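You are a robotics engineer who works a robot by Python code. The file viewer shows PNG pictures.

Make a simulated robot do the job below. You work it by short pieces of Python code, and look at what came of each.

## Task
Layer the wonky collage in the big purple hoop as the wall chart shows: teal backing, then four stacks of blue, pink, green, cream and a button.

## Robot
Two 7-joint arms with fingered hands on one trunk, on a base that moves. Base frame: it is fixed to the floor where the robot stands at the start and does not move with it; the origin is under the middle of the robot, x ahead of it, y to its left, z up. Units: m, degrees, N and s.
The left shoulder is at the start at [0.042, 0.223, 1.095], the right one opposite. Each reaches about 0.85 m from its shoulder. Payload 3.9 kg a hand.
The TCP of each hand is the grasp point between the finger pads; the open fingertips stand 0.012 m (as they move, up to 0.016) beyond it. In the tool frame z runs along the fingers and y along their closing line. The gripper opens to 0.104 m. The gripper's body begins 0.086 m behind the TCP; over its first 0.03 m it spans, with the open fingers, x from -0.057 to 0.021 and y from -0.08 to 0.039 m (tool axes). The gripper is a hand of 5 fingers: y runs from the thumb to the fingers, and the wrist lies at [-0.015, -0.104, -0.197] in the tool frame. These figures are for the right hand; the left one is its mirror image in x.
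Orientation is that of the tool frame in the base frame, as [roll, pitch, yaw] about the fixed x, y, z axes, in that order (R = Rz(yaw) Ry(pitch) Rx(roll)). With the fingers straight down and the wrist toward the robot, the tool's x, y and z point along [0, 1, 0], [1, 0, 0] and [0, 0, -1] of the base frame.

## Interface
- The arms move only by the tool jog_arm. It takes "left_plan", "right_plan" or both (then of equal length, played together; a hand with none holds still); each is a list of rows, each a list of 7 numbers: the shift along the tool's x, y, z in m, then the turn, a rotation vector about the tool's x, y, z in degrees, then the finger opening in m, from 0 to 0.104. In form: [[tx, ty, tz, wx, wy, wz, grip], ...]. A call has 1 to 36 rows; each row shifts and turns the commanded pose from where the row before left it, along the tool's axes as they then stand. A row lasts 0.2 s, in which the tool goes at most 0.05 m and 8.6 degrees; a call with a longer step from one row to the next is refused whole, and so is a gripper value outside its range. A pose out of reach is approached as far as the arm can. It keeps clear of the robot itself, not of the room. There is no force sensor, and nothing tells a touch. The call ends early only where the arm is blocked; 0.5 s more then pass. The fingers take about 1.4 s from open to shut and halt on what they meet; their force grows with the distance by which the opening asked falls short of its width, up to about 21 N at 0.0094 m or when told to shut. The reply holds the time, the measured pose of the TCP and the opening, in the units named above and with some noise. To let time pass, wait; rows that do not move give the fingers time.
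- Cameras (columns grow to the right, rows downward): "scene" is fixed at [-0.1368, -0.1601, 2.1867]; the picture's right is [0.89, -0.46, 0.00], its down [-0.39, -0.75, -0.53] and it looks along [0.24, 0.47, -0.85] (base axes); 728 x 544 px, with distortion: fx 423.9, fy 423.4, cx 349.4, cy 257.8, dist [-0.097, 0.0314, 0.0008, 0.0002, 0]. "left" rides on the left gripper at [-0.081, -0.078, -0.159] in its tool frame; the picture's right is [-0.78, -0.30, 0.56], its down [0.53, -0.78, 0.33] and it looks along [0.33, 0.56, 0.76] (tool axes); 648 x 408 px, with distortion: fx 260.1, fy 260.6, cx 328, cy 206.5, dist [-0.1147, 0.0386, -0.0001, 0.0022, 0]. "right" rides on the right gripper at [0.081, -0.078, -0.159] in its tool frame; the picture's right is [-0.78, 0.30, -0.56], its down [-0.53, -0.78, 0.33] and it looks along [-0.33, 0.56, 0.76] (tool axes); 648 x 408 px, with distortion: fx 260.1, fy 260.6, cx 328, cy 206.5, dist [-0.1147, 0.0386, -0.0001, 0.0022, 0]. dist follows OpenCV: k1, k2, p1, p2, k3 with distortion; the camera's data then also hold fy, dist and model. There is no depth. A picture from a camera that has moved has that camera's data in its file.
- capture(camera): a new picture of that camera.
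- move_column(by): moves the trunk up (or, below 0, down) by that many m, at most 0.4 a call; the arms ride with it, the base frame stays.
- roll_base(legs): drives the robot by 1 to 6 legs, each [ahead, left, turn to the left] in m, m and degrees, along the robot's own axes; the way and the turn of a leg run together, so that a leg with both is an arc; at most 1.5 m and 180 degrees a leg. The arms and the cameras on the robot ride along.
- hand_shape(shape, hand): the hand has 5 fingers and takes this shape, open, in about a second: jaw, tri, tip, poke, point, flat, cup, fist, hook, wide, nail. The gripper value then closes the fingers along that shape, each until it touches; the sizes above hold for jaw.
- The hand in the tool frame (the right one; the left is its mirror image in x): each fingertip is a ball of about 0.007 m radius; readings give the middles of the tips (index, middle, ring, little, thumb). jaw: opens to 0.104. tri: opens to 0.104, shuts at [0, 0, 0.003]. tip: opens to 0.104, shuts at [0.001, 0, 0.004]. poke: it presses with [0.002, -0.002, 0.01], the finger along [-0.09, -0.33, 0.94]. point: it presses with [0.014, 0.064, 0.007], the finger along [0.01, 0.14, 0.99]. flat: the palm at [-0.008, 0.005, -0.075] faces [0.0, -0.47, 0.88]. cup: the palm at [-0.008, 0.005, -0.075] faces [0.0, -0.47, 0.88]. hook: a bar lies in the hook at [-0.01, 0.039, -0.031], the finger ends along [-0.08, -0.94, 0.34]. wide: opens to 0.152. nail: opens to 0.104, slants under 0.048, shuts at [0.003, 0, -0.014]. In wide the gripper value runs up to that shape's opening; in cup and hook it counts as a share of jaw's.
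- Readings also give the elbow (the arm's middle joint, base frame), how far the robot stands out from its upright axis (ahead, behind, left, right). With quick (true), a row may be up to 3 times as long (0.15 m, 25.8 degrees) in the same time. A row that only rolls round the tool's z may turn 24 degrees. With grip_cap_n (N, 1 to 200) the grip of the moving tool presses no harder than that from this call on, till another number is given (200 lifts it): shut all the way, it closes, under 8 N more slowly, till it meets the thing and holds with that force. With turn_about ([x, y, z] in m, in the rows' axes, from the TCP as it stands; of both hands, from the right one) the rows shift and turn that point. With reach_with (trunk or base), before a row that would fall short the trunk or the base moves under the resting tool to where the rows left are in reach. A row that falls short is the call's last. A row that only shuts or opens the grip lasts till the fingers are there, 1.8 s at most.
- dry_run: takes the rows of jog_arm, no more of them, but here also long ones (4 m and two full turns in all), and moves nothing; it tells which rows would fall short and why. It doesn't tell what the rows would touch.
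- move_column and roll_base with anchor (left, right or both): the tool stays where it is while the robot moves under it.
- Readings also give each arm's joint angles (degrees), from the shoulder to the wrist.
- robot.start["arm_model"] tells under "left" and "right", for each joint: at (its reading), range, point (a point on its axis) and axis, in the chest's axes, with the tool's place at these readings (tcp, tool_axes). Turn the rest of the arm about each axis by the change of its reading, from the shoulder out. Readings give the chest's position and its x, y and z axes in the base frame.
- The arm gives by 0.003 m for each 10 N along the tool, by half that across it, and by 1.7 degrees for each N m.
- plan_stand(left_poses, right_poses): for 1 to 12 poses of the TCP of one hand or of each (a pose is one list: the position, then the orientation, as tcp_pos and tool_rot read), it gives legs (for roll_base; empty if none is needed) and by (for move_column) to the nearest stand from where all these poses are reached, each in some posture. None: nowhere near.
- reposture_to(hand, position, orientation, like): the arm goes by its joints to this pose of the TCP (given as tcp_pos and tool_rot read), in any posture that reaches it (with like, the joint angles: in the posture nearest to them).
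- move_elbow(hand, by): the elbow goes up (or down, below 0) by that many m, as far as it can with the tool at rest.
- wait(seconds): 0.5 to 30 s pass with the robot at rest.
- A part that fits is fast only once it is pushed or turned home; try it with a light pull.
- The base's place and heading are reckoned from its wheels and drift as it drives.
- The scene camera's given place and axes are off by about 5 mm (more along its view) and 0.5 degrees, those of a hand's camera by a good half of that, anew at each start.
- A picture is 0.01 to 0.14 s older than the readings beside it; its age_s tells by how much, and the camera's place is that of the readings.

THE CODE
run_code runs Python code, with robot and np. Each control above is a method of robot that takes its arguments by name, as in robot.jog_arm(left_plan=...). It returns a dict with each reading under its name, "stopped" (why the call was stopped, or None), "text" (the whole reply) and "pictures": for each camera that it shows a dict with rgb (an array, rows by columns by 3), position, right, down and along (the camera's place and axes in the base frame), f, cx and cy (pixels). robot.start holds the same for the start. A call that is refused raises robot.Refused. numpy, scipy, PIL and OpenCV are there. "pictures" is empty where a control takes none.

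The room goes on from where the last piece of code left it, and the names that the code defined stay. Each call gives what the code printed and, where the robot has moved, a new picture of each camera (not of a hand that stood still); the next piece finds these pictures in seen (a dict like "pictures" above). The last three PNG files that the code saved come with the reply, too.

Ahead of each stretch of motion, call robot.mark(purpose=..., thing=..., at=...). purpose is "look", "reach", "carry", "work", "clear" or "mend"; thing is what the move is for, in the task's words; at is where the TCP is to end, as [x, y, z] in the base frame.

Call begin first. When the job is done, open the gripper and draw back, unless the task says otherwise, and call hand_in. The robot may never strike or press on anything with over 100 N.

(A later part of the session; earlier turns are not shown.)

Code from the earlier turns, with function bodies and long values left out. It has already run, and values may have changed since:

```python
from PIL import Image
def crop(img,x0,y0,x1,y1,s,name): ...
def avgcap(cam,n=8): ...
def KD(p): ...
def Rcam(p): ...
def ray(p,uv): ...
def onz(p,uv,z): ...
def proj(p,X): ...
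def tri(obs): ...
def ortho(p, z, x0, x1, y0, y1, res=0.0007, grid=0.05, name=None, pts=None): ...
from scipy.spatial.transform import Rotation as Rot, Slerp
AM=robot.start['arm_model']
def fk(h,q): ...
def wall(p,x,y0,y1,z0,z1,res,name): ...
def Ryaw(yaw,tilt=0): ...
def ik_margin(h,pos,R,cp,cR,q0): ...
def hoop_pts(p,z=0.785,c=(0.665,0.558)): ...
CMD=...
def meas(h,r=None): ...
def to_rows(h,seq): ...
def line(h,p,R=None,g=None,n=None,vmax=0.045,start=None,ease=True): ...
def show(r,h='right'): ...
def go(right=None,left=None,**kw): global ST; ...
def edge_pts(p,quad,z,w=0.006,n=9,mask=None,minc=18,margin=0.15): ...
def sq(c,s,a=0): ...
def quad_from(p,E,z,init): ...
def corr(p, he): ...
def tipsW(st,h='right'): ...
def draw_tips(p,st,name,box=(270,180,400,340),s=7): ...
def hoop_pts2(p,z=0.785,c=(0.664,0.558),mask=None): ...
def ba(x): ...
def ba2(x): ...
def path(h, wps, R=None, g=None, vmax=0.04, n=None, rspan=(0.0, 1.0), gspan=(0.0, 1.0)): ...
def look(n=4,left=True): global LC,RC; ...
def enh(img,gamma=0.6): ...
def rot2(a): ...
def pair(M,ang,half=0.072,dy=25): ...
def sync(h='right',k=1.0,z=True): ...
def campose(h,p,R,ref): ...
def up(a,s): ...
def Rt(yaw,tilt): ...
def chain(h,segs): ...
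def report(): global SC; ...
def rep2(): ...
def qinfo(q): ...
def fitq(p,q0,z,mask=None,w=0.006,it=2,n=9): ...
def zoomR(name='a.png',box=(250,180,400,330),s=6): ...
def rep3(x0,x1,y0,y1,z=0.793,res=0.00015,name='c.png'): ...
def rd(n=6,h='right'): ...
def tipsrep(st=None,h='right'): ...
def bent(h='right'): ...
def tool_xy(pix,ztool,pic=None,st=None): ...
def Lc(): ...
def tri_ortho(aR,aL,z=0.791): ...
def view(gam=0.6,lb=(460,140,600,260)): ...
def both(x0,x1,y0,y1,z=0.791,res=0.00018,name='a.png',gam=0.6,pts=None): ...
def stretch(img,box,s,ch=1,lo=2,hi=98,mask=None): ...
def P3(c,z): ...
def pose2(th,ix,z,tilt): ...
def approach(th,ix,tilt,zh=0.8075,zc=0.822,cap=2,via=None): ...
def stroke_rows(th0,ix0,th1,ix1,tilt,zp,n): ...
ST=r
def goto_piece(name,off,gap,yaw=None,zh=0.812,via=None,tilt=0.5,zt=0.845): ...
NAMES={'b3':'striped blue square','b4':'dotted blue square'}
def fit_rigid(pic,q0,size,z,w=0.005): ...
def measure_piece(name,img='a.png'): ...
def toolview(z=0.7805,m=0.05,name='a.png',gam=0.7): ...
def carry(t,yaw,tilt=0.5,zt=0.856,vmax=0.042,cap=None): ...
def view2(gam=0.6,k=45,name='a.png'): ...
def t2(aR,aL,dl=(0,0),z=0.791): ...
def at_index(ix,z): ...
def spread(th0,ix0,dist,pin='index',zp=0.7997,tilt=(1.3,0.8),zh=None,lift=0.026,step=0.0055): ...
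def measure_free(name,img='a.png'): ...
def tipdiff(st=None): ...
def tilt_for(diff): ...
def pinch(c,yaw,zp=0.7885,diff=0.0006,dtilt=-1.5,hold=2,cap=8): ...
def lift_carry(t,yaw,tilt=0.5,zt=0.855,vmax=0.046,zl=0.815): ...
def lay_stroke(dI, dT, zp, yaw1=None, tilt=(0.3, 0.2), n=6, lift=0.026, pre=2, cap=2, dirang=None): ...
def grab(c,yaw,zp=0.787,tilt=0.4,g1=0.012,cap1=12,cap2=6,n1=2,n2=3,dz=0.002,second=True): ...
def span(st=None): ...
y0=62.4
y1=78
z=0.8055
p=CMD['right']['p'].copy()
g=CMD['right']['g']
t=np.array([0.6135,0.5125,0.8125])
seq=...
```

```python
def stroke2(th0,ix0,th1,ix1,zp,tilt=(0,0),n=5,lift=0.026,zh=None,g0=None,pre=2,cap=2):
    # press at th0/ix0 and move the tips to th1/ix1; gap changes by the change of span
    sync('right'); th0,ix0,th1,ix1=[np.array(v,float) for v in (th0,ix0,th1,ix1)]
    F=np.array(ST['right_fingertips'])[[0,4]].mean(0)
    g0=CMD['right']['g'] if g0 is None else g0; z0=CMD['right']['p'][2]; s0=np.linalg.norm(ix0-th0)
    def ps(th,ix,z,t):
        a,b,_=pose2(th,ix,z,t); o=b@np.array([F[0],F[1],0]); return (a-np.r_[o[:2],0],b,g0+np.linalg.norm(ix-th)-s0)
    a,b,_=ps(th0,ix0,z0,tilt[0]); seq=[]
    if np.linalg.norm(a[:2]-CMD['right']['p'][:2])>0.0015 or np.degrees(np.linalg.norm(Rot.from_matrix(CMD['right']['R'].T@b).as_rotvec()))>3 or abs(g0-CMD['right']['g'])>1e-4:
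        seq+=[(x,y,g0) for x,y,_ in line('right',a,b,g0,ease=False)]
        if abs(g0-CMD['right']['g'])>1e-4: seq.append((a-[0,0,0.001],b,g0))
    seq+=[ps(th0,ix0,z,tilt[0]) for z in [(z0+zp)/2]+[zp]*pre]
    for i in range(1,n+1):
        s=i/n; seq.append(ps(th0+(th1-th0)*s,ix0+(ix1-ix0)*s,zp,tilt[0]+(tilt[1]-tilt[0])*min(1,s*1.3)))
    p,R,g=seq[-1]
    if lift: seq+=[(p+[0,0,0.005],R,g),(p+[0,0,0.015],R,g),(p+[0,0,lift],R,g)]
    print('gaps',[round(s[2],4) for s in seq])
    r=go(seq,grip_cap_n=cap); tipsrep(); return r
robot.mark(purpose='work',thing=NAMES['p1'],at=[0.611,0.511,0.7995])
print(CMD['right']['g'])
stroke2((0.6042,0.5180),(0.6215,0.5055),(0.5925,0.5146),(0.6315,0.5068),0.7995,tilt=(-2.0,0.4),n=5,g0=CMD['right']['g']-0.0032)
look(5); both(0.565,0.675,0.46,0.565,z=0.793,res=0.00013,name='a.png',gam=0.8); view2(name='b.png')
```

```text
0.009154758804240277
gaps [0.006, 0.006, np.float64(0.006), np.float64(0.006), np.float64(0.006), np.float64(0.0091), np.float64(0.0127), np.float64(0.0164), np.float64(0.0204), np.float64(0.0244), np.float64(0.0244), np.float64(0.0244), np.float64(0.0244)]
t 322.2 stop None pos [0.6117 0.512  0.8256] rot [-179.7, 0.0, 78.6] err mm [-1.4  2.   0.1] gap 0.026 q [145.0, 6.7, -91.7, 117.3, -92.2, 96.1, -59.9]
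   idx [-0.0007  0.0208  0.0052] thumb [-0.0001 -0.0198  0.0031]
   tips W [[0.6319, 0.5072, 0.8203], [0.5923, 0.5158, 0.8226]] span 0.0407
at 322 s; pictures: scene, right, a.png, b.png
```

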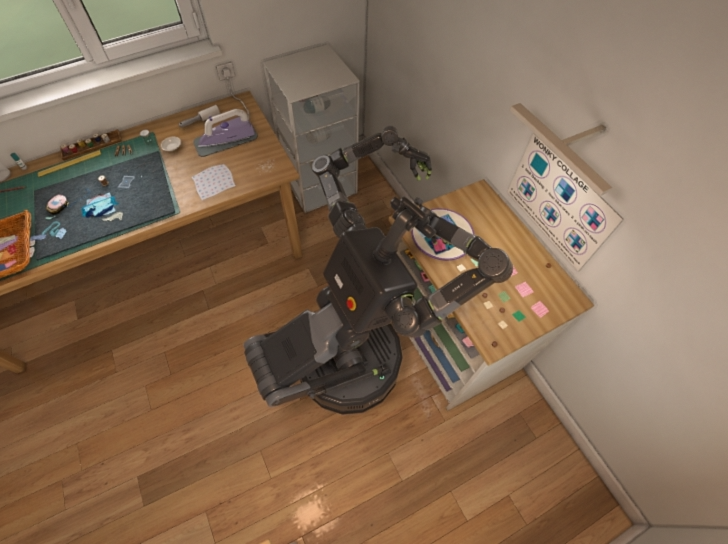

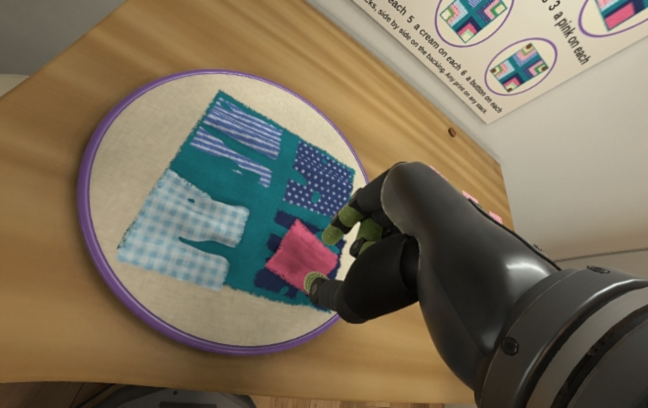

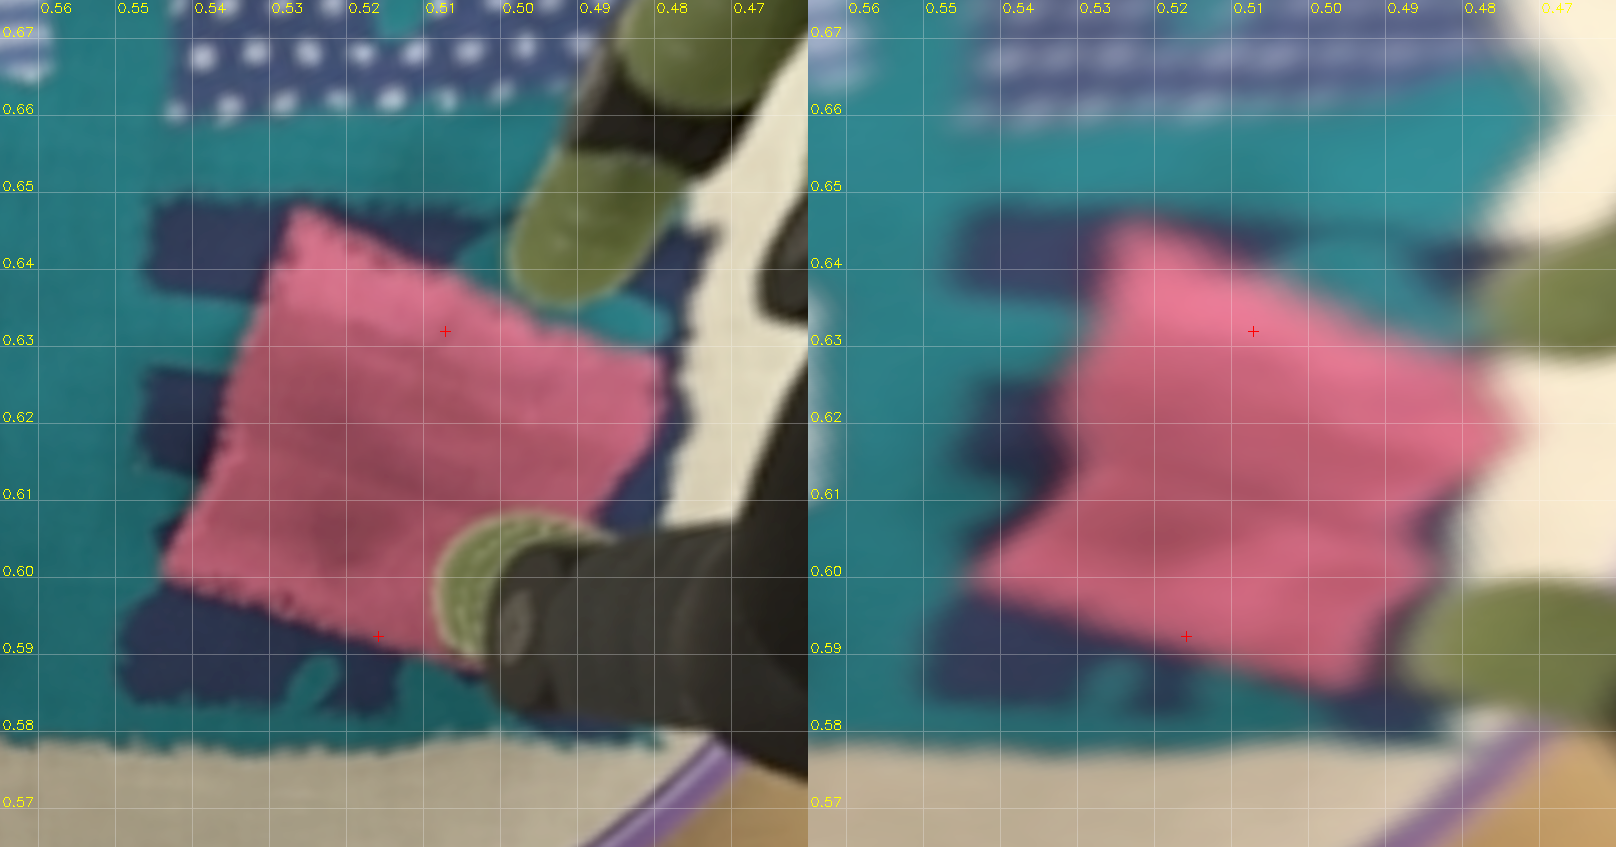

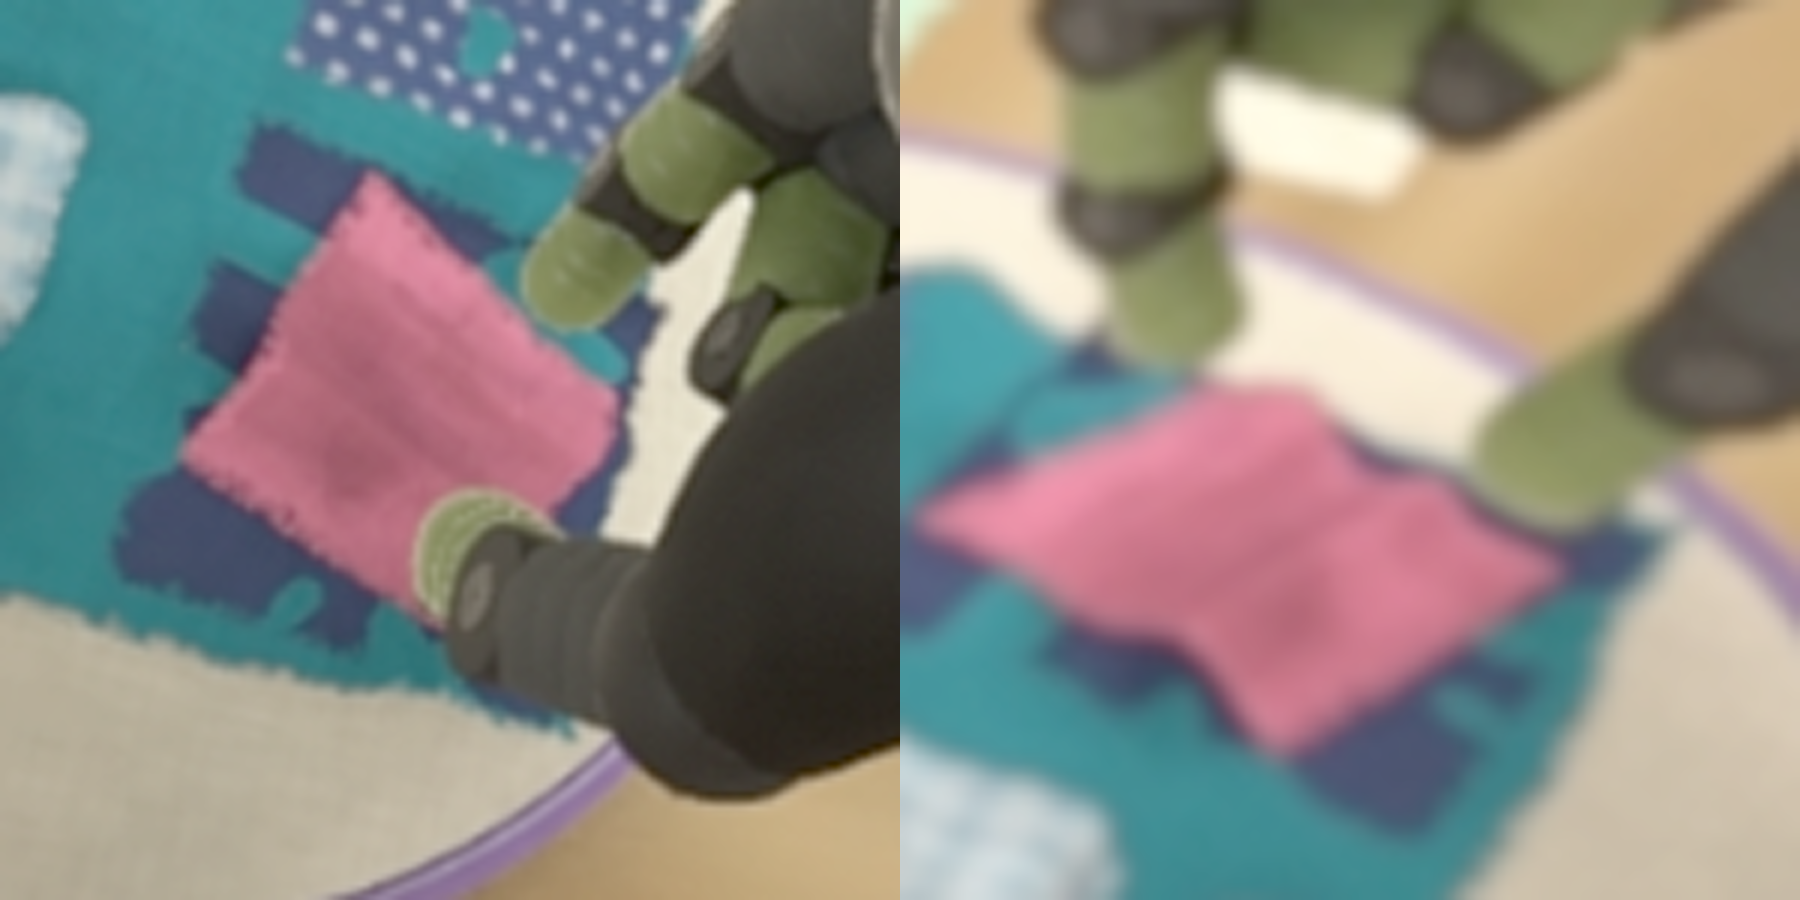

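```python
look(8)
def whole(name='a.png',z=0.792,gam=0.65):
    a=ortho(RC,z,0.56,0.765,0.455,0.66,res=0.00023,grid=0.01); b=ortho(Lc(),z,0.56,0.765,0.455,0.66,res=0.00023,grid=0.01)
    Image.fromarray(enh(np.hstack([a,b]),gam)).save(name)
whole()
uv=proj(LC,np.array([[0.665,0.55,0.79]]))[0].astype(int); print(uv)
Image.fromarray(up(enh(LC['rgb'],0.7)[max(0,uv[1]-70):uv[1]+90,max(0,uv[0]-110):uv[0]+110],7)).save('b.png')
```

```text
[499 191]
at 322 s; pictures: a.png, b.png
```

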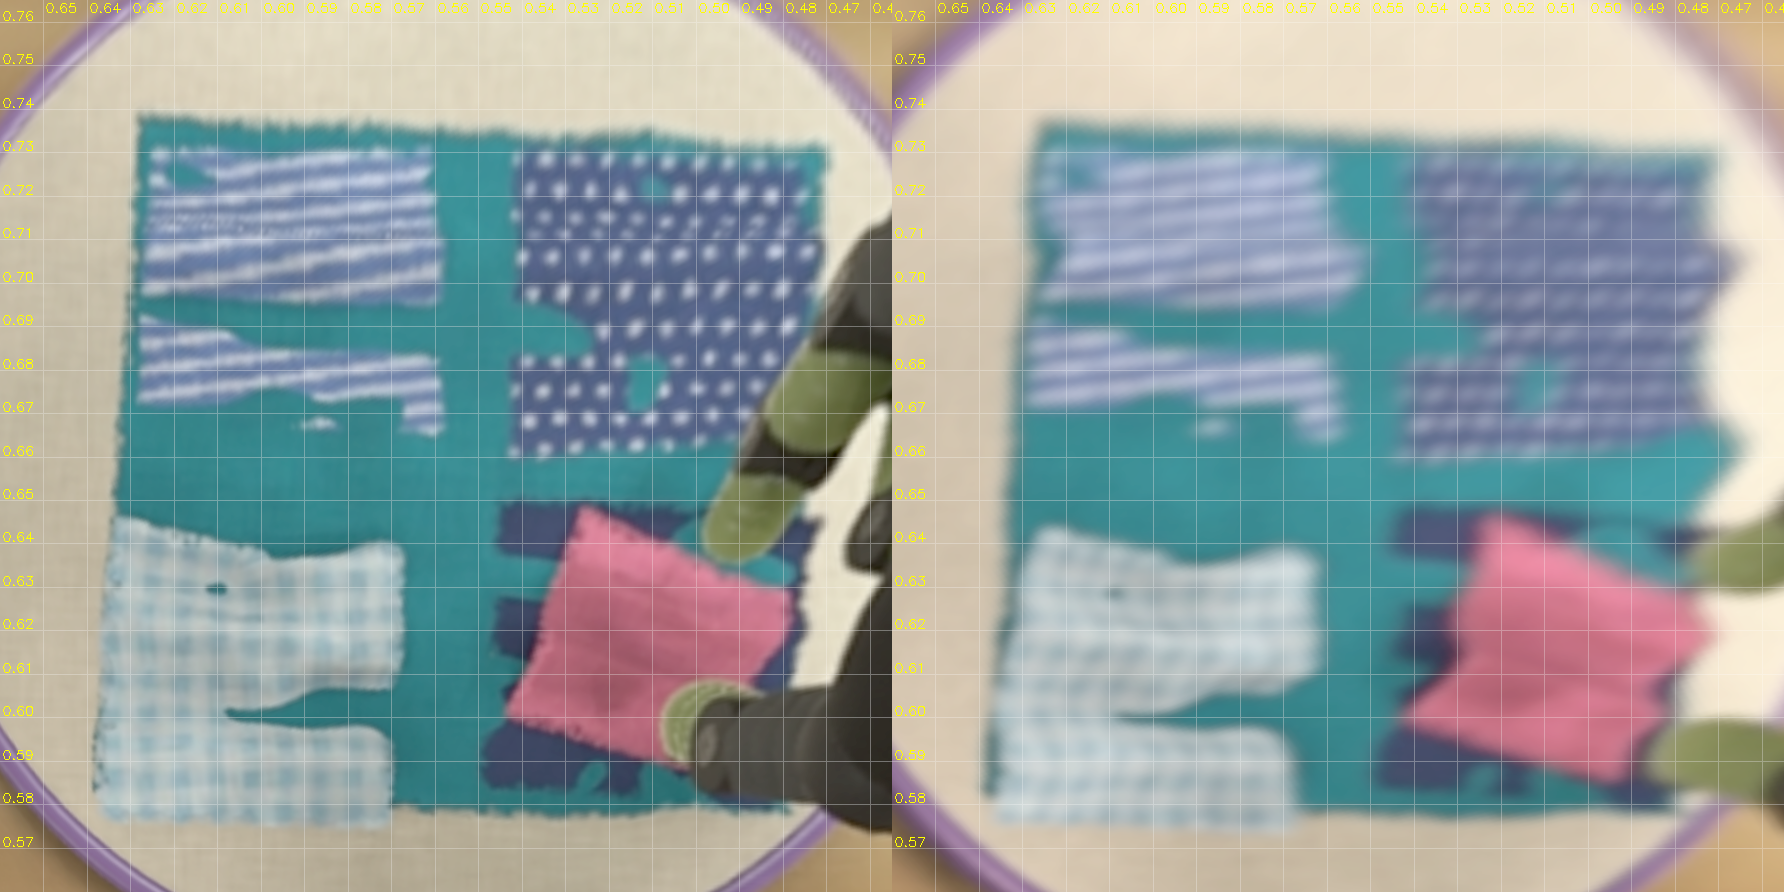

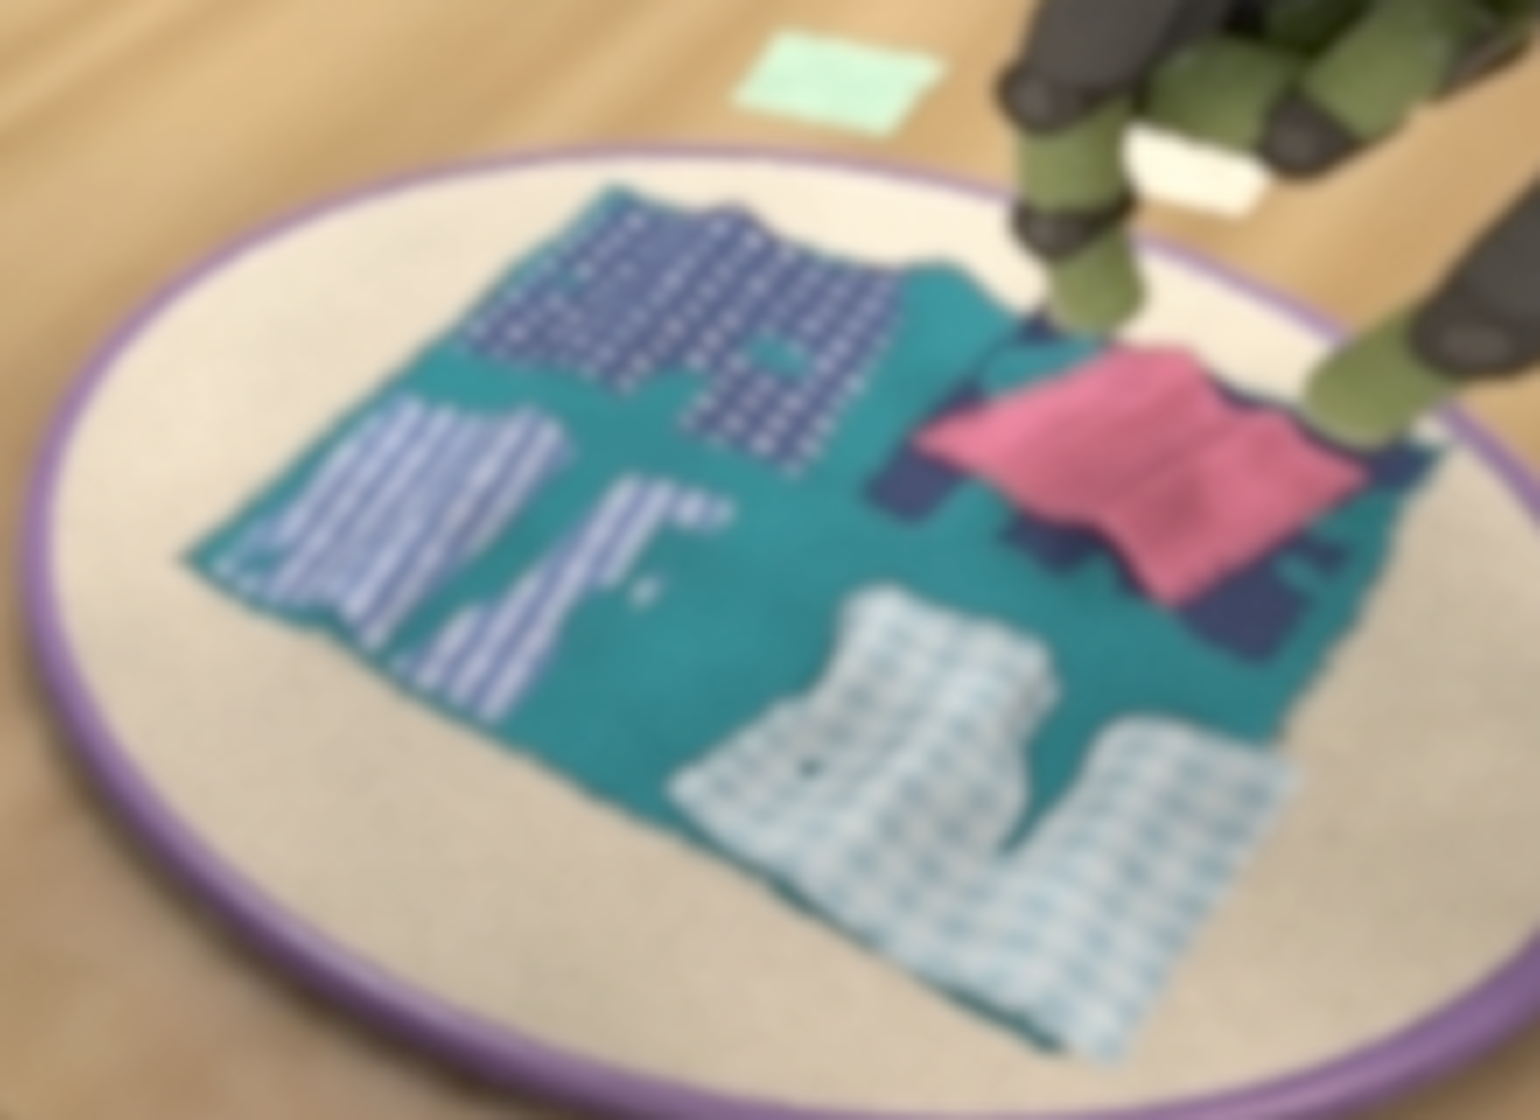

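```python
def PP(p,yaw,tilt): return [float(v) for v in p]+[float(v) for v in Rot.from_matrix(Rt(yaw,tilt)).as_euler('xyz',degrees=True)]
print(Rt(90,-45).round(2))
A=[PP((0.50,0.34,0.783),90,-45),PP((0.50,0.035,0.783),90,-45),PP((0.79,0.29,0.79),90,0),PP((0.79,0.10,0.79),90,0),PP((0.70,0.60,0.80),90,-45),PP((0.59,0.60,0.80),90,-45),PP((0.59,0.51,0.80),90,-45),PP((0.71,0.60,0.80),90,0),PP((0.60,0.60,0.80),90,0)]
print(robot.plan_stand(right_poses=A)['text'])
B=[PP((0.80,0.01,0.783),180,-45),PP((0.62,0.01,0.783),180,-45),PP((0.80,0.29,0.79),180,0),PP((0.713,0.385,0.79),180,0),PP((0.71,0.59,0.80),180,-45),PP((0.60,0.59,0.80),180,-45),PP((0.71,0.60,0.80),180,0),PP((0.60,0.60,0.80),180,0)]
print(robot.plan_stand(right_poses=B)['text'])
C=[PP((0.50,0.34,0.783),90,-45),PP((0.50,0.2,0.783),90,-45),PP((0.70,0.385,0.79),90,0),PP((0.70,0.12,0.79),90,0),PP((0.70,0.60,0.80),90,-45),PP((0.59,0.60,0.80),90,-45),PP((0.59,0.51,0.80),90,-45),PP((0.71,0.60,0.80),90,0),PP((0.60,0.60,0.80),90,0)]
print(robot.plan_stand(right_poses=C)['text'])
print({k:robot.start[k] for k in robot.start if k.startswith('chest') or k.startswith('trunk')})
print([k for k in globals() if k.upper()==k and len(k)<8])
```

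```text
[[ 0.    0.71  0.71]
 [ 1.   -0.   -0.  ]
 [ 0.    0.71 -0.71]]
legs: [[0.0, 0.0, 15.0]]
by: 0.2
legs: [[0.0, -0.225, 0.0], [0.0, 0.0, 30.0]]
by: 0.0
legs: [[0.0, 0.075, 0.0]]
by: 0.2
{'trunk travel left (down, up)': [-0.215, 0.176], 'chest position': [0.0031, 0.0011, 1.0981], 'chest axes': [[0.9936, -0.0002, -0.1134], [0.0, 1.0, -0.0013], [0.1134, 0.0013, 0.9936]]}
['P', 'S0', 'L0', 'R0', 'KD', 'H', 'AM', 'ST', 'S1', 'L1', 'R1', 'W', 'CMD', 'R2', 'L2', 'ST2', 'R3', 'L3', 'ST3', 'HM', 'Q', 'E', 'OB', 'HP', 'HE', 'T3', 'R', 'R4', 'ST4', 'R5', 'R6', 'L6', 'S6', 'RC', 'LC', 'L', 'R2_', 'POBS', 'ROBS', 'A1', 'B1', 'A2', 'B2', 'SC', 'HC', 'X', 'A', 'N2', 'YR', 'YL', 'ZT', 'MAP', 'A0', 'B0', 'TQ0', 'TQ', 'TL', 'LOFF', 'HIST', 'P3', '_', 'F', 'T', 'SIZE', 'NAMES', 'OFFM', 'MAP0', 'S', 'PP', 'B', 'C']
at 322 s; pictures: scene
```

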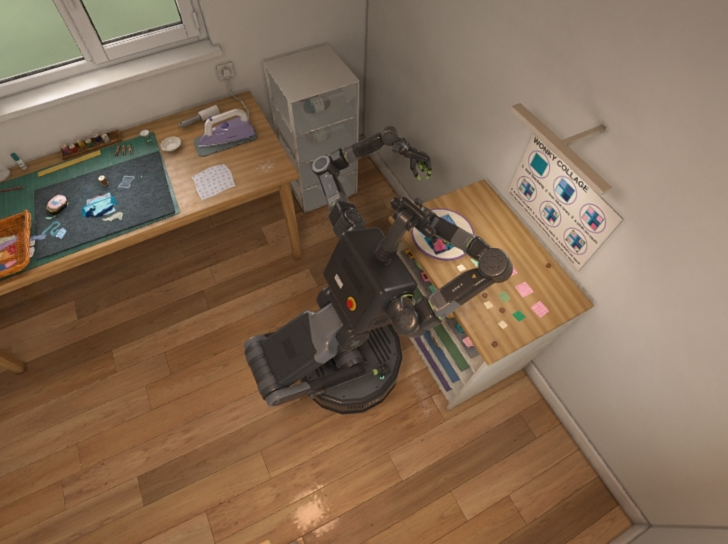

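```python
def chest(bx,by,hd,col):
    s=-col/0.18; off=np.array([0.003+0.084*s,0.002,1.098-0.181*s]); pit=6.5+16.4*s
    Rz=Rot.from_euler('z',hd,degrees=True).as_matrix()
    return np.array([bx,by,0])+Rz@off, Rz@Rot.from_euler('y',pit,degrees=True).as_matrix()
qn=np.array(ST['right_joint angles'])
PA=[((0.61,0.51,0.83),80,0),((0.79,0.29,0.79),90,0),((0.79,0.10,0.79),90,0),((0.79,0.035,0.79),90,0),((0.52,0.035,0.79),90,0),((0.50,0.035,0.783),90,-45),((0.50,0.34,0.783),90,-45),((0.59,0.51,0.80),90,-45),((0.59,0.60,0.80),90,-45),((0.70,0.60,0.80),90,-45),((0.71,0.60,0.80),90,0),((0.60,0.60,0.80),90,0),((0.958,0.237,0.79),70,0)]
def evalstand(P,bx,by,hd,col,verbose=False):
    cp,cR=chest(bx,by,hd,col); q=qn.copy(); out=[]
    for p,y,t in P:
        e,m,q,el=ik_margin('right',p,Rt(y,t),cp,cR,q); out.append((e,m))
        if verbose: print(p,y,t,e,m,q,el)
    return out
for st in [(0.176,0.464,0,0.0),(0.176,0.464,0,0.05),(0.176,0.464,15,0.02),(0.12,0.464,0,0),(0.12,0.464,0,-0.06),(0.08,0.42,0,-0.09),(0.12,0.42,10,-0.03),(0.05,0.42,0,-0.18)]:
    o=evalstand(PA,*st); print(st,' '.join('%s'%('X%d'%(e*1000) if e>0.001 else '%d'%m) for e,m in o))
```

```text
(0.176, 0.464, 0, 0.0) 25 25 25 16 17 X9 X169 0 0 3 18 18 X11
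(0.176, 0.464, 0, 0.05) 25 25 25 9 24 X55 X192 1 X6 0 15 18 X38
(0.176, 0.464, 15, 0.02) 25 25 25 21 15 X12 X143 X10 0 7 30 29 37
(0.12, 0.464, 0, 0) 25 25 20 1 25 X30 X171 4 0 1 14 19 X53
(0.12, 0.464, 0, -0.06) 28 27 24 8 17 5 X151 6 0 6 17 19 X26
(0.08, 0.42, 0, -0.09) 23 43 25 12 15 2 X10 6 0 1 6 12 X46
(0.12, 0.42, 10, -0.03) 31 25 25 22 11 X15 X171 3 2 8 22 23 X12
(0.05, 0.42, 0, -0.18) 24 42 22 10 16 X11 X42 12 1 5 6 11 X40
at 322 s; pictures: none, as the robot has not moved
```

```python
rng_=np.array(AM['right']['range']); RS=np.random.RandomState(0)
def best_ik(p,R,cp,cR,n=10):
    res=[]
    for i in range(n):
        q0=qn if i==0 else rng_[:,0]+RS.rand(7)*(rng_[:,1]-rng_[:,0])
        e,m,q,el=ik_margin('right',p,R,cp,cR,q0); res.append((e,-m,q,el))
    res.sort(key=lambda r:(round(r[0],3),r[1])); return res
for st in [(0.176,0.464,0,0.02),(0.08,0.44,0,-0.03),(0.0,0.44,0,-0.09)]:
    cp,cR=chest(*st); print(st)
    for p,y,t in [((0.50,0.035,0.783),90,-45),((0.50,0.34,0.783),90,-45),((0.59,0.51,0.80),90,-45),((0.59,0.60,0.80),90,-45),((0.70,0.60,0.80),90,-45)]:
        r=best_ik(p,Rt(y,t),cp,cR,8)
        print('  ',p,[(x[0],-x[1],x[2].astype(int).tolist(),x[3].tolist()) for x in r[:2]])
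```

```text
(0.176, 0.464, 0, 0.02)
   (0.5, 0.035, 0.783) [(np.float64(0.0), np.float64(25.0), [-25, 2, 47, 119, 91, -42, -69], [0.06, 0.22, 0.82]), (np.float64(0.0), np.float64(21.0), [-21, -2, 51, 119, 88, -48, -69], [0.08, 0.24, 0.81])]
   (0.5, 0.34, 0.783) [(np.float64(0.0), np.float64(11.0), [5, 43, -72, 133, -69, -77, 87], [0.22, 0.03, 0.86]), (np.float64(0.0), np.float64(11.0), [11, 44, -79, 133, -68, -82, 89], [0.24, 0.03, 0.87])]
   (0.59, 0.51, 0.8) [(np.float64(0.0), np.float64(31.0), [18, 8, -70, 110, 118, 77, -109], [0.29, 0.21, 0.8]), (np.float64(0.0), np.float64(31.0), [25, 10, -77, 110, -57, -84, 75], [0.32, 0.2, 0.81])]
   (0.59, 0.6, 0.8) [(np.float64(0.0), np.float64(19.0), [32, -4, -84, 95, -54, -90, 80], [0.36, 0.28, 0.83]), (np.float64(0.0), np.float64(19.0), [33, -4, -85, 95, 126, 91, -100], [0.36, 0.28, 0.83])]
   (0.7, 0.6, 0.8) [(np.float64(0.0), np.float64(19.0), [48, -4, -84, 80, -39, -82, 89], [0.43, 0.29, 0.88]), (np.float64(0.0), np.float64(17.0), [42, -6, -77, 80, 134, 78, -96], [0.41, 0.29, 0.86])]
(0.08, 0.44, 0, -0.03)
   (0.5, 0.035, 0.783) [(np.float64(0.0), np.float64(19.0), [38, 96, -83, 125, -65, -54, 143], [0.13, -0.11, 1.07]), (np.float64(0.0), np.float64(19.0), [39, 96, -85, 125, 115, 54, -37], [0.13, -0.11, 1.07])]
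   (0.5, 0.34, 0.783) [(np.float64(0.0), np.float64(10.0), [-14, 3, -27, 134, 132, 38, -143], [0.02, 0.21, 0.75]), (np.float64(0.0), np.float64(10.0), [-16, -1, -25, 134, -45, -34, 31], [0.01, 0.23, 0.76])]
   (0.59, 0.51, 0.8) [(np.float64(0.0), np.float64(24.0), [31, 1, -62, 105, 128, 74, -117], [0.27, 0.23, 0.76]), (np.float64(0.0), np.float64(24.0), [52, 7, -82, 105, -38, -91, 79], [0.36, 0.2, 0.82])]
   (0.59, 0.6, 0.8) [(np.float64(0.0), np.float64(15.0), [52, -8, -82, 88, -40, -90, 80], [0.36, 0.28, 0.83]), (np.float64(0.0), np.float64(14.0), [49, -9, -79, 88, -43, -88, 77], [0.34, 0.29, 0.82])]
   (0.7, 0.6, 0.8) [(np.float64(0.0), np.float64(13.0), [73, -10, -94, 68, -18, -80, 97], [0.42, 0.29, 0.92]), (np.float64(0.0), np.float64(13.0), [69, -10, -88, 68, -23, -78, 93], [0.41, 0.29, 0.9])]
(0.0, 0.44, 0, -0.09)
   (0.5, 0.035, 0.783) [(np.float64(0.0), np.float64(18.0), [-4, 31, 29, 126, 44, -34, -3], [0.01, 0.04, 0.73]), (np.float64(0.0), np.float64(18.0), [-25, 61, 24, 126, -13, -22, 75], [-0.0, -0.07, 0.87])]
   (0.5, 0.34, 0.783) [(np.float64(0.0), np.float64(8.0), [21, 20, -41, 136, 142, 68, -133], [0.13, 0.12, 0.69]), (np.float64(0.0), np.float64(8.0), [37, 33, -58, 136, -36, -80, 64], [0.2, 0.06, 0.74])]
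   (0.59, 0.51, 0.8) [(np.float64(0.0), np.float64(24.0), [71, 7, -80, 103, -24, -91, 79], [0.36, 0.2, 0.82]), (np.float64(0.0), np.float64(24.0), [52, 1, -61, 103, -39, -80, 61], [0.29, 0.23, 0.74])]
   (0.59, 0.6, 0.8) [(np.float64(0.0), np.float64(15.0), [73, -8, -82, 86, -25, -91, 81], [0.36, 0.28, 0.83]), (np.float64(0.0), np.float64(15.0), [72, -8, -82, 86, -25, -90, 81], [0.36, 0.28, 0.83])]
   (0.7, 0.6, 0.8) [(np.float64(0.0), np.float64(11.0), [81, -12, -82, 61, -18, -72, 88], [0.37, 0.3, 0.88]), (np.float64(0.0), np.float64(11.0), [79, -12, -79, 61, -21, -71, 85], [0.37, 0.31, 0.87])]
at 322 s; pictures: none, as the robot has not moved
```

```python
PB=[((0.66,0.53,0.85),130,0),((0.80,0.10,0.79),180,0),((0.80,0.02,0.79),180,0),((0.80,0.01,0.783),180,-45),((0.76,0.25,0.87),180,-45),((0.71,0.50,0.80),180,-45),((0.71,0.59,0.80),180,-45),((0.71,0.60,0.80),180,0),((0.60,0.60,0.80),180,0),((0.60,0.59,0.80),180,-45),((0.60,0.50,0.80),180,-45),((0.713,0.385,0.79),180,0),((0.71,0.01,0.783),180,-45),((0.62,0.01,0.783),180,-45),((0.62,0.02,0.79),180,0),((0.958,0.237,0.79),130,0),((0.563,0.074,0.79),130,0)]
for st in [(0.176,0.464,0,-0.18),(0.176,0.3,0,-0.18),(0.176,0.24,0,-0.18),(0.176,0.24,15,-0.18),(0.176,0.24,30,-0.18),(0.176,0.18,15,-0.18),(0.176,0.18,30,-0.18),(0.176,0.12,15,-0.18),(0.176,0.12,0,-0.18)]:
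    o=evalstand(PB,*st); print(st,' '.join('%s'%('X%d'%(e*1000) if e>0.001 else '%d'%m) for e,m in o))
evalstand(PB,0.176,0.18,15,-0.18,True);
```

```text
(0.176, 0.464, 0, -0.18) 32 X153 X178 X38 3 21 27 3 0 23 18 X54 X6 X27 X154 X33 X226
(0.176, 0.3, 0, -0.18) 14 X104 X127 6 14 25 22 X32 X20 24 25 X43 0 X41 X143 X23 X4
(0.176, 0.24, 0, -0.18) 3 X91 X110 7 17 25 11 X65 X53 17 25 X39 0 X33 X166 X23 X14
(0.176, 0.24, 15, -0.18) 23 X100 X128 X7 5 25 26 X30 3 25 24 X25 21 18 X18 X51 X56
(0.176, 0.24, 30, -0.18) 31 X136 X170 X186 X92 25 27 X11 15 21 11 X17 19 14 X43 X17 X94
(0.176, 0.18, 15, -0.18) 12 X83 X106 X2 14 25 26 X41 X7 25 25 X22 22 19 X12 X20 X46
(0.176, 0.18, 30, -0.18) 32 X116 X144 X171 X56 0 1 X18 10 20 19 X11 21 14 X41 X28 X92
(0.176, 0.12, 15, -0.18) 0 X73 X88 0 19 25 13 X56 X30 16 25 X22 23 18 X8 X52 X39
(0.176, 0.12, 0, -0.18) X73 X75 X84 12 25 4 X51 X138 X128 X29 11 X41 8 1 X78 X36 0
(0.66, 0.53, 0.85) 130 0 0.0 12.0 [ 136.  -11.  -90.   72.  -99.   74. -118.] [0.61 0.15 1.03]
(0.8, 0.1, 0.79) 180 0 0.083 0.0 [ 165.   48. -147.  123.  -92.   24. -172.] [ 0.56 -0.19  1.07]
(0.8, 0.02, 0.79) 180 0 0.106 0.0 [ 167.   58. -147.  127.  -96.   33. -172.] [ 0.54 -0.24  1.04]
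(0.8, 0.01, 0.783) 180 -45 0.002 0.0 [ 146.   69. -147.   80. -164.  -72. -111.] [ 0.54 -0.26  0.96]
(0.76, 0.25, 0.87) 180 -45 0.0 14.0 [ 149.   51. -133.  102. -150.  -35. -109.] [ 0.59 -0.19  1.02]
(0.71, 0.5, 0.8) 180 -45 0.0 25.0 [ 118.   19. -103.   90. -139.   -6. -127.] [ 0.68 -0.01  0.92]
(0.71, 0.59, 0.8) 180 -45 0.0 26.0 [ 118.    3. -106.   72. -138.   -9. -123.] [0.67 0.09 0.93]
(0.71, 0.6, 0.8) 180 0 0.041 0.0 [ 123.  -12.  -89.   61.  -90.   54. -172.] [0.63 0.16 0.96]
(0.6, 0.6, 0.8) 180 0 0.007 0.0 [ 122.  -18.  -83.   62.  -90.   60. -172.] [0.61 0.19 0.95]
(0.6, 0.59, 0.8) 180 -45 0.0 25.0 [  97.    3.  -79.   93. -139.   22. -147.] [0.66 0.08 0.82]
(0.6, 0.5, 0.8) 180 -45 0.0 25.0 [  95.   18.  -77.  110. -139.   24. -146.] [ 0.67 -0.01  0.81]
(0.713, 0.385, 0.79) 180 0 0.022 0.0 [ 119.   21.  -83.   97.  -90.   61. -172.] [ 0.68 -0.02  0.94]
(0.71, 0.01, 0.783) 180 -45 0.0 22.0 [  -1.  124.  -18.  102. -142.  -74. -136.] [ 0.51 -0.24  1.06]
(0.62, 0.01, 0.783) 180 -45 0.0 19.0 [  16.  128.  -39.  120. -144.  -71. -145.] [ 0.46 -0.25  1.09]
(0.62, 0.02, 0.79) 180 0 0.012 0.0 [  21.  147.  -21.  129. -164.  -43. -111.] [ 0.43 -0.17  1.17]
(0.958, 0.237, 0.79) 130 0 0.02 0.0 [ -59.  147.   90.   69.  -94.   58. -166.] [ 0.67 -0.09  0.94]
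(0.563, 0.074, 0.79) 130 0 0.046 0.0 [ -66.  103.  121.  144.  -83.   83. -137.] [ 0.52 -0.29  0.91]
at 322 s; pictures: none, as the robot has not moved
```

```python
PD=[((0.66,0.45,0.85),70,0),((0.80,0.29,0.79),0,0),((0.80,0.10,0.79),0,0),((0.80,0.01,0.79),0,0),((0.80,0.01,0.783),0,45),((0.76,0.25,0.87),45,35),((0.70,0.50,0.80),90,35),((0.72,0.60,0.80),90,35),((0.60,0.60,0.80),90,35),((0.60,0.60,0.80),90,0),((0.60,0.50,0.80),90,35),((0.713,0.385,0.79),0,0),((0.713,0.29,0.79),0,0),((0.71,0.01,0.783),0,45),((0.638,0.387,0.79),0,0),((0.61,0.25,0.79),0,0),((0.62,0.01,0.79),0,0),((0.62,0.01,0.783),0,45),((0.958,0.237,0.79),60,0),((0.563,0.074,0.79),60,0)]
for st in [(0.176,0.464,0,-0.18),(0.176,0.464,0,-0.09),(0.176,0.464,0,0.0),(0.176,0.464,0,0.06),(0.176,0.464,-15,-0.09),(0.176,0.464,-15,0.0),(0.176,0.54,0,-0.05)]:
    o=evalstand(PD,*st); print(st,' '.join('%s'%('X%d'%(e*1000) if e>0.001 else '%d'%m) for e,m in o))
evalstand(PD,0.176,0.464,0,-0.18,True); print()
evalstand(PD,0.176,0.464,0,-0.05,True);
```

```text
(0.176, 0.464, 0, -0.18) 20 15 15 17 23 20 31 13 19 16 25 16 15 19 15 12 0 10 37 X5
(0.176, 0.464, 0, -0.09) 27 18 22 25 27 25 30 9 19 16 25 19 19 25 22 19 12 25 26 2
(0.176, 0.464, 0, 0.0) 29 23 25 25 X11 34 25 X5 17 18 25 20 22 38 22 21 24 35 X15 13
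(0.176, 0.464, 0, 0.06) 25 X4 X7 6 X35 34 18 X26 13 18 31 18 25 37 22 23 25 42 X47 X202
(0.176, 0.464, -15, -0.09) 21 7 25 25 X13 26 6 X43 X5 2 16 4 18 33 9 23 21 34 X23 X222
(0.176, 0.464, -15, 0.0) 21 X15 X3 X11 X44 25 X4 X57 X10 4 15 1 16 28 8 23 25 40 X60 X192
(0.176, 0.54, 0, -0.05) 24 22 25 25 X19 28 36 22 31 26 28 20 20 34 21 17 22 31 24 15
(0.66, 0.45, 0.85) 70 0 0.0 20.0 [150.  16. -97. 115. -90.  95. -65.] [0.56 0.17 1.09]
(0.8, 0.29, 0.79) 0 0 0.0 15.0 [ 146.   12. -128.   77.  -74.  100.  -41.] [0.58 0.19 1.07]
(0.8, 0.1, 0.79) 0 0 0.0 15.0 [ 146.   38. -128.   84.  -93.  100.  -55.] [0.53 0.05 1.04]
(0.8, 0.01, 0.79) 0 0 0.0 17.0 [ 145.   48. -126.   80. -101.   98.  -67.] [0.5  0.01 1.02]
(0.8, 0.01, 0.783) 0 45 0.0 23.0 [ 140.   55. -122.   55.  -64.   92.  -94.] [ 0.48 -0.02  0.98]
(0.76, 0.25, 0.87) 45 35 0.0 20.0 [ 149.   38. -114.   80.  -65.   95.  -98.] [0.52 0.05 1.05]
(0.7, 0.5, 0.8) 90 35 0.0 31.0 [ 138.    8. -104.   80.  -65.   84. -112.] [0.6  0.21 1.04]
(0.72, 0.6, 0.8) 90 35 0.0 13.0 [ 132.  -10.  -97.   55.  -70.   91. -116.] [0.6  0.32 1.  ]
(0.6, 0.6, 0.8) 90 35 0.0 19.0 [134.  -4. -91.  85. -71.  89. -91.] [0.6  0.28 1.02]
(0.6, 0.6, 0.8) 90 0 0.0 16.0 [143.  -7. -93. 107. -97.  90. -66.] [0.58 0.3  1.06]
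(0.6, 0.5, 0.8) 90 35 0.0 25.0 [133.  14. -90. 102. -72.  90. -91.] [0.6  0.18 1.01]
(0.713, 0.385, 0.79) 0 0 0.0 16.0 [ 152.    3. -125.   89.  -62.   99.  -24.] [0.56 0.24 1.1 ]
(0.713, 0.29, 0.79) 0 0 0.0 15.0 [ 152.   19. -126.  100.  -71.  100.  -26.] [0.55 0.15 1.09]
(0.71, 0.01, 0.783) 0 45 0.0 19.0 [ 147.   73. -117.   81.  -74.   96.  -83.] [ 0.39 -0.07  0.96]
(0.638, 0.387, 0.79) 0 0 0.0 15.0 [ 155.    6. -119.  104.  -58.   99.  -11.] [0.55 0.23 1.11]
(0.61, 0.25, 0.79) 0 0 0.0 12.0 [ 158.   31. -122.  125.  -69.  103.  -13.] [0.51 0.09 1.1 ]
(0.62, 0.01, 0.79) 0 0 0.0 0.0 [ 168.   75. -134.  122. -105.  115.  -56.] [ 0.37 -0.07  0.97]
(0.62, 0.01, 0.783) 0 45 0.0 10.0 [ 145.   90. -105.  100.  -79.  105.  -78.] [ 0.32 -0.09  0.91]
(0.958, 0.237, 0.79) 60 0 0.0 37.0 [ 131.   23. -110.   59. -104.   72. -112.] [0.59 0.13 0.99]
(0.563, 0.074, 0.79) 60 0 0.005 0.0 [ 133.  101.  -84.  144. -106.   97. -112.] [ 0.26 -0.08  0.89]

(0.66, 0.45, 0.85) 70 0 0.0 31.0 [ 124.   12. -112.  111. -108.   84.  -60.] [0.54 0.19 1.16]
(0.8, 0.29, 0.79) 0 0 0.0 20.0 [ 112.    8. -125.   59.  -89.   95.  -43.] [0.56 0.21 1.09]
(0.8, 0.1, 0.79) 0 0 0.0 25.0 [ 112.   32. -122.   67. -102.   90.  -56.] [0.52 0.08 1.08]
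(0.8, 0.01, 0.79) 0 0 0.0 25.0 [ 111.   39. -122.   62. -105.   85.  -66.] [0.5  0.05 1.08]
(0.8, 0.01, 0.783) 0 45 0.0 25.0 [  98.   41.  -98.   27.  -75.   86. -105.] [0.5  0.04 1.03]
(0.76, 0.25, 0.87) 45 35 0.0 25.0 [ 111.   37.  -99.   73.  -83.   90. -100.] [0.51 0.06 1.09]
(0.7, 0.5, 0.8) 90 35 0.0 29.0 [ 104.    6.  -98.   68.  -86.   83. -118.] [0.57 0.23 1.05]
(0.72, 0.6, 0.8) 90 35 0.0 6.0 [  99.  -17.  -91.   35.  -92.   87. -128.] [0.55 0.36 1.03]
(0.6, 0.6, 0.8) 90 35 0.0 18.0 [ 98.  -5. -90.  77. -94.  89. -98.] [0.56 0.29 1.03]
(0.6, 0.6, 0.8) 90 0 0.0 17.0 [ 104.   -6. -100.  101. -124.   92.  -70.] [0.56 0.29 1.05]
(0.6, 0.5, 0.8) 90 35 0.0 25.0 [ 97.  13. -89.  94. -95.  90. -98.] [0.56 0.19 1.02]
(0.713, 0.385, 0.79) 0 0 0.0 19.0 [ 117.    0. -125.   75.  -79.   96.  -24.] [0.56 0.26 1.12]
(0.713, 0.29, 0.79) 0 0 0.0 20.0 [ 118.   16. -126.   87.  -86.   95.  -26.] [0.55 0.17 1.12]
(0.71, 0.01, 0.783) 0 45 0.0 31.0 [ 112.   64. -116.   68.  -71.   77.  -90.] [ 0.4  -0.04  1.06]
(0.638, 0.387, 0.79) 0 0 0.0 22.0 [ 122.    2. -125.   94.  -75.   93.  -10.] [0.55 0.24 1.15]
(0.61, 0.25, 0.79) 0 0 0.0 20.0 [ 123.   28. -127.  114.  -88.   95.  -10.] [0.52 0.1  1.14]
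(0.62, 0.01, 0.79) 0 0 0.0 17.0 [ 121.   68. -125.  111. -116.   98.  -47.] [ 0.37 -0.06  1.08]
(0.62, 0.01, 0.783) 0 45 0.0 29.0 [ 119.   81. -118.   90.  -79.   78.  -83.] [ 0.31 -0.08  1.05]
(0.958, 0.237, 0.79) 60 0 0.0 24.0 [ 102.    8. -121.   26.  -93.   55. -122.] [0.57 0.22 1.04]
(0.563, 0.074, 0.79) 60 0 0.0 6.0 [ 110.   93. -111.  138. -137.   75.  -97.] [ 0.24 -0.09  1.03]
at 322 s; pictures: none, as the robot has not moved
```

```python
robot.mark(purpose='mend',thing='teal backing',at=[0.715,0.499,0.801])
sync('right'); g=CMD['right']['g']
t=np.array([0.701,0.4965,0.8085])
seq=path('right',[(0.66,0.503,0.829),(0.697,0.497,0.819),t],R=Rt(88,0.0),g=g,vmax=0.035,rspan=(0,0.8))
R=Rt(88,-1.0)
seq+=[(P3(t,0.803),R,g),(P3(t,0.8005),R,g)]
d=np.array([0.0135,0.003,0])
seq+=[(P3(t+d*s,0.8005),Rt(88+2.5*s,-1.0),g) for s in (0.15,0.5,0.85,1.0,1.0)]
p1,R1,_=seq[-1]
seq+=[(p1+[0,0,dz],R1,g) for dz in (0.006,0.017,0.03)]
print(len(seq)); r=go(seq,grip_cap_n=2); tipsrep()
look(6); whole()
```

```text
15
t 325.6 stop None pos [0.7139 0.4988 0.8302] rot [178.9, -0.2, 90.5] err mm [-0.6 -0.7 -0.3] gap 0.0261 q [140.4, 14.8, -95.7, 107.2, -102.5, 84.5, -86.7]
   idx [-0.0005  0.019   0.0035] thumb [-0.0001 -0.0198  0.0031]
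   tips W [[0.733, 0.4985, 0.8271], [0.6942, 0.4985, 0.8267]] span 0.0388
at 326 s; pictures: scene, right, a.png
```

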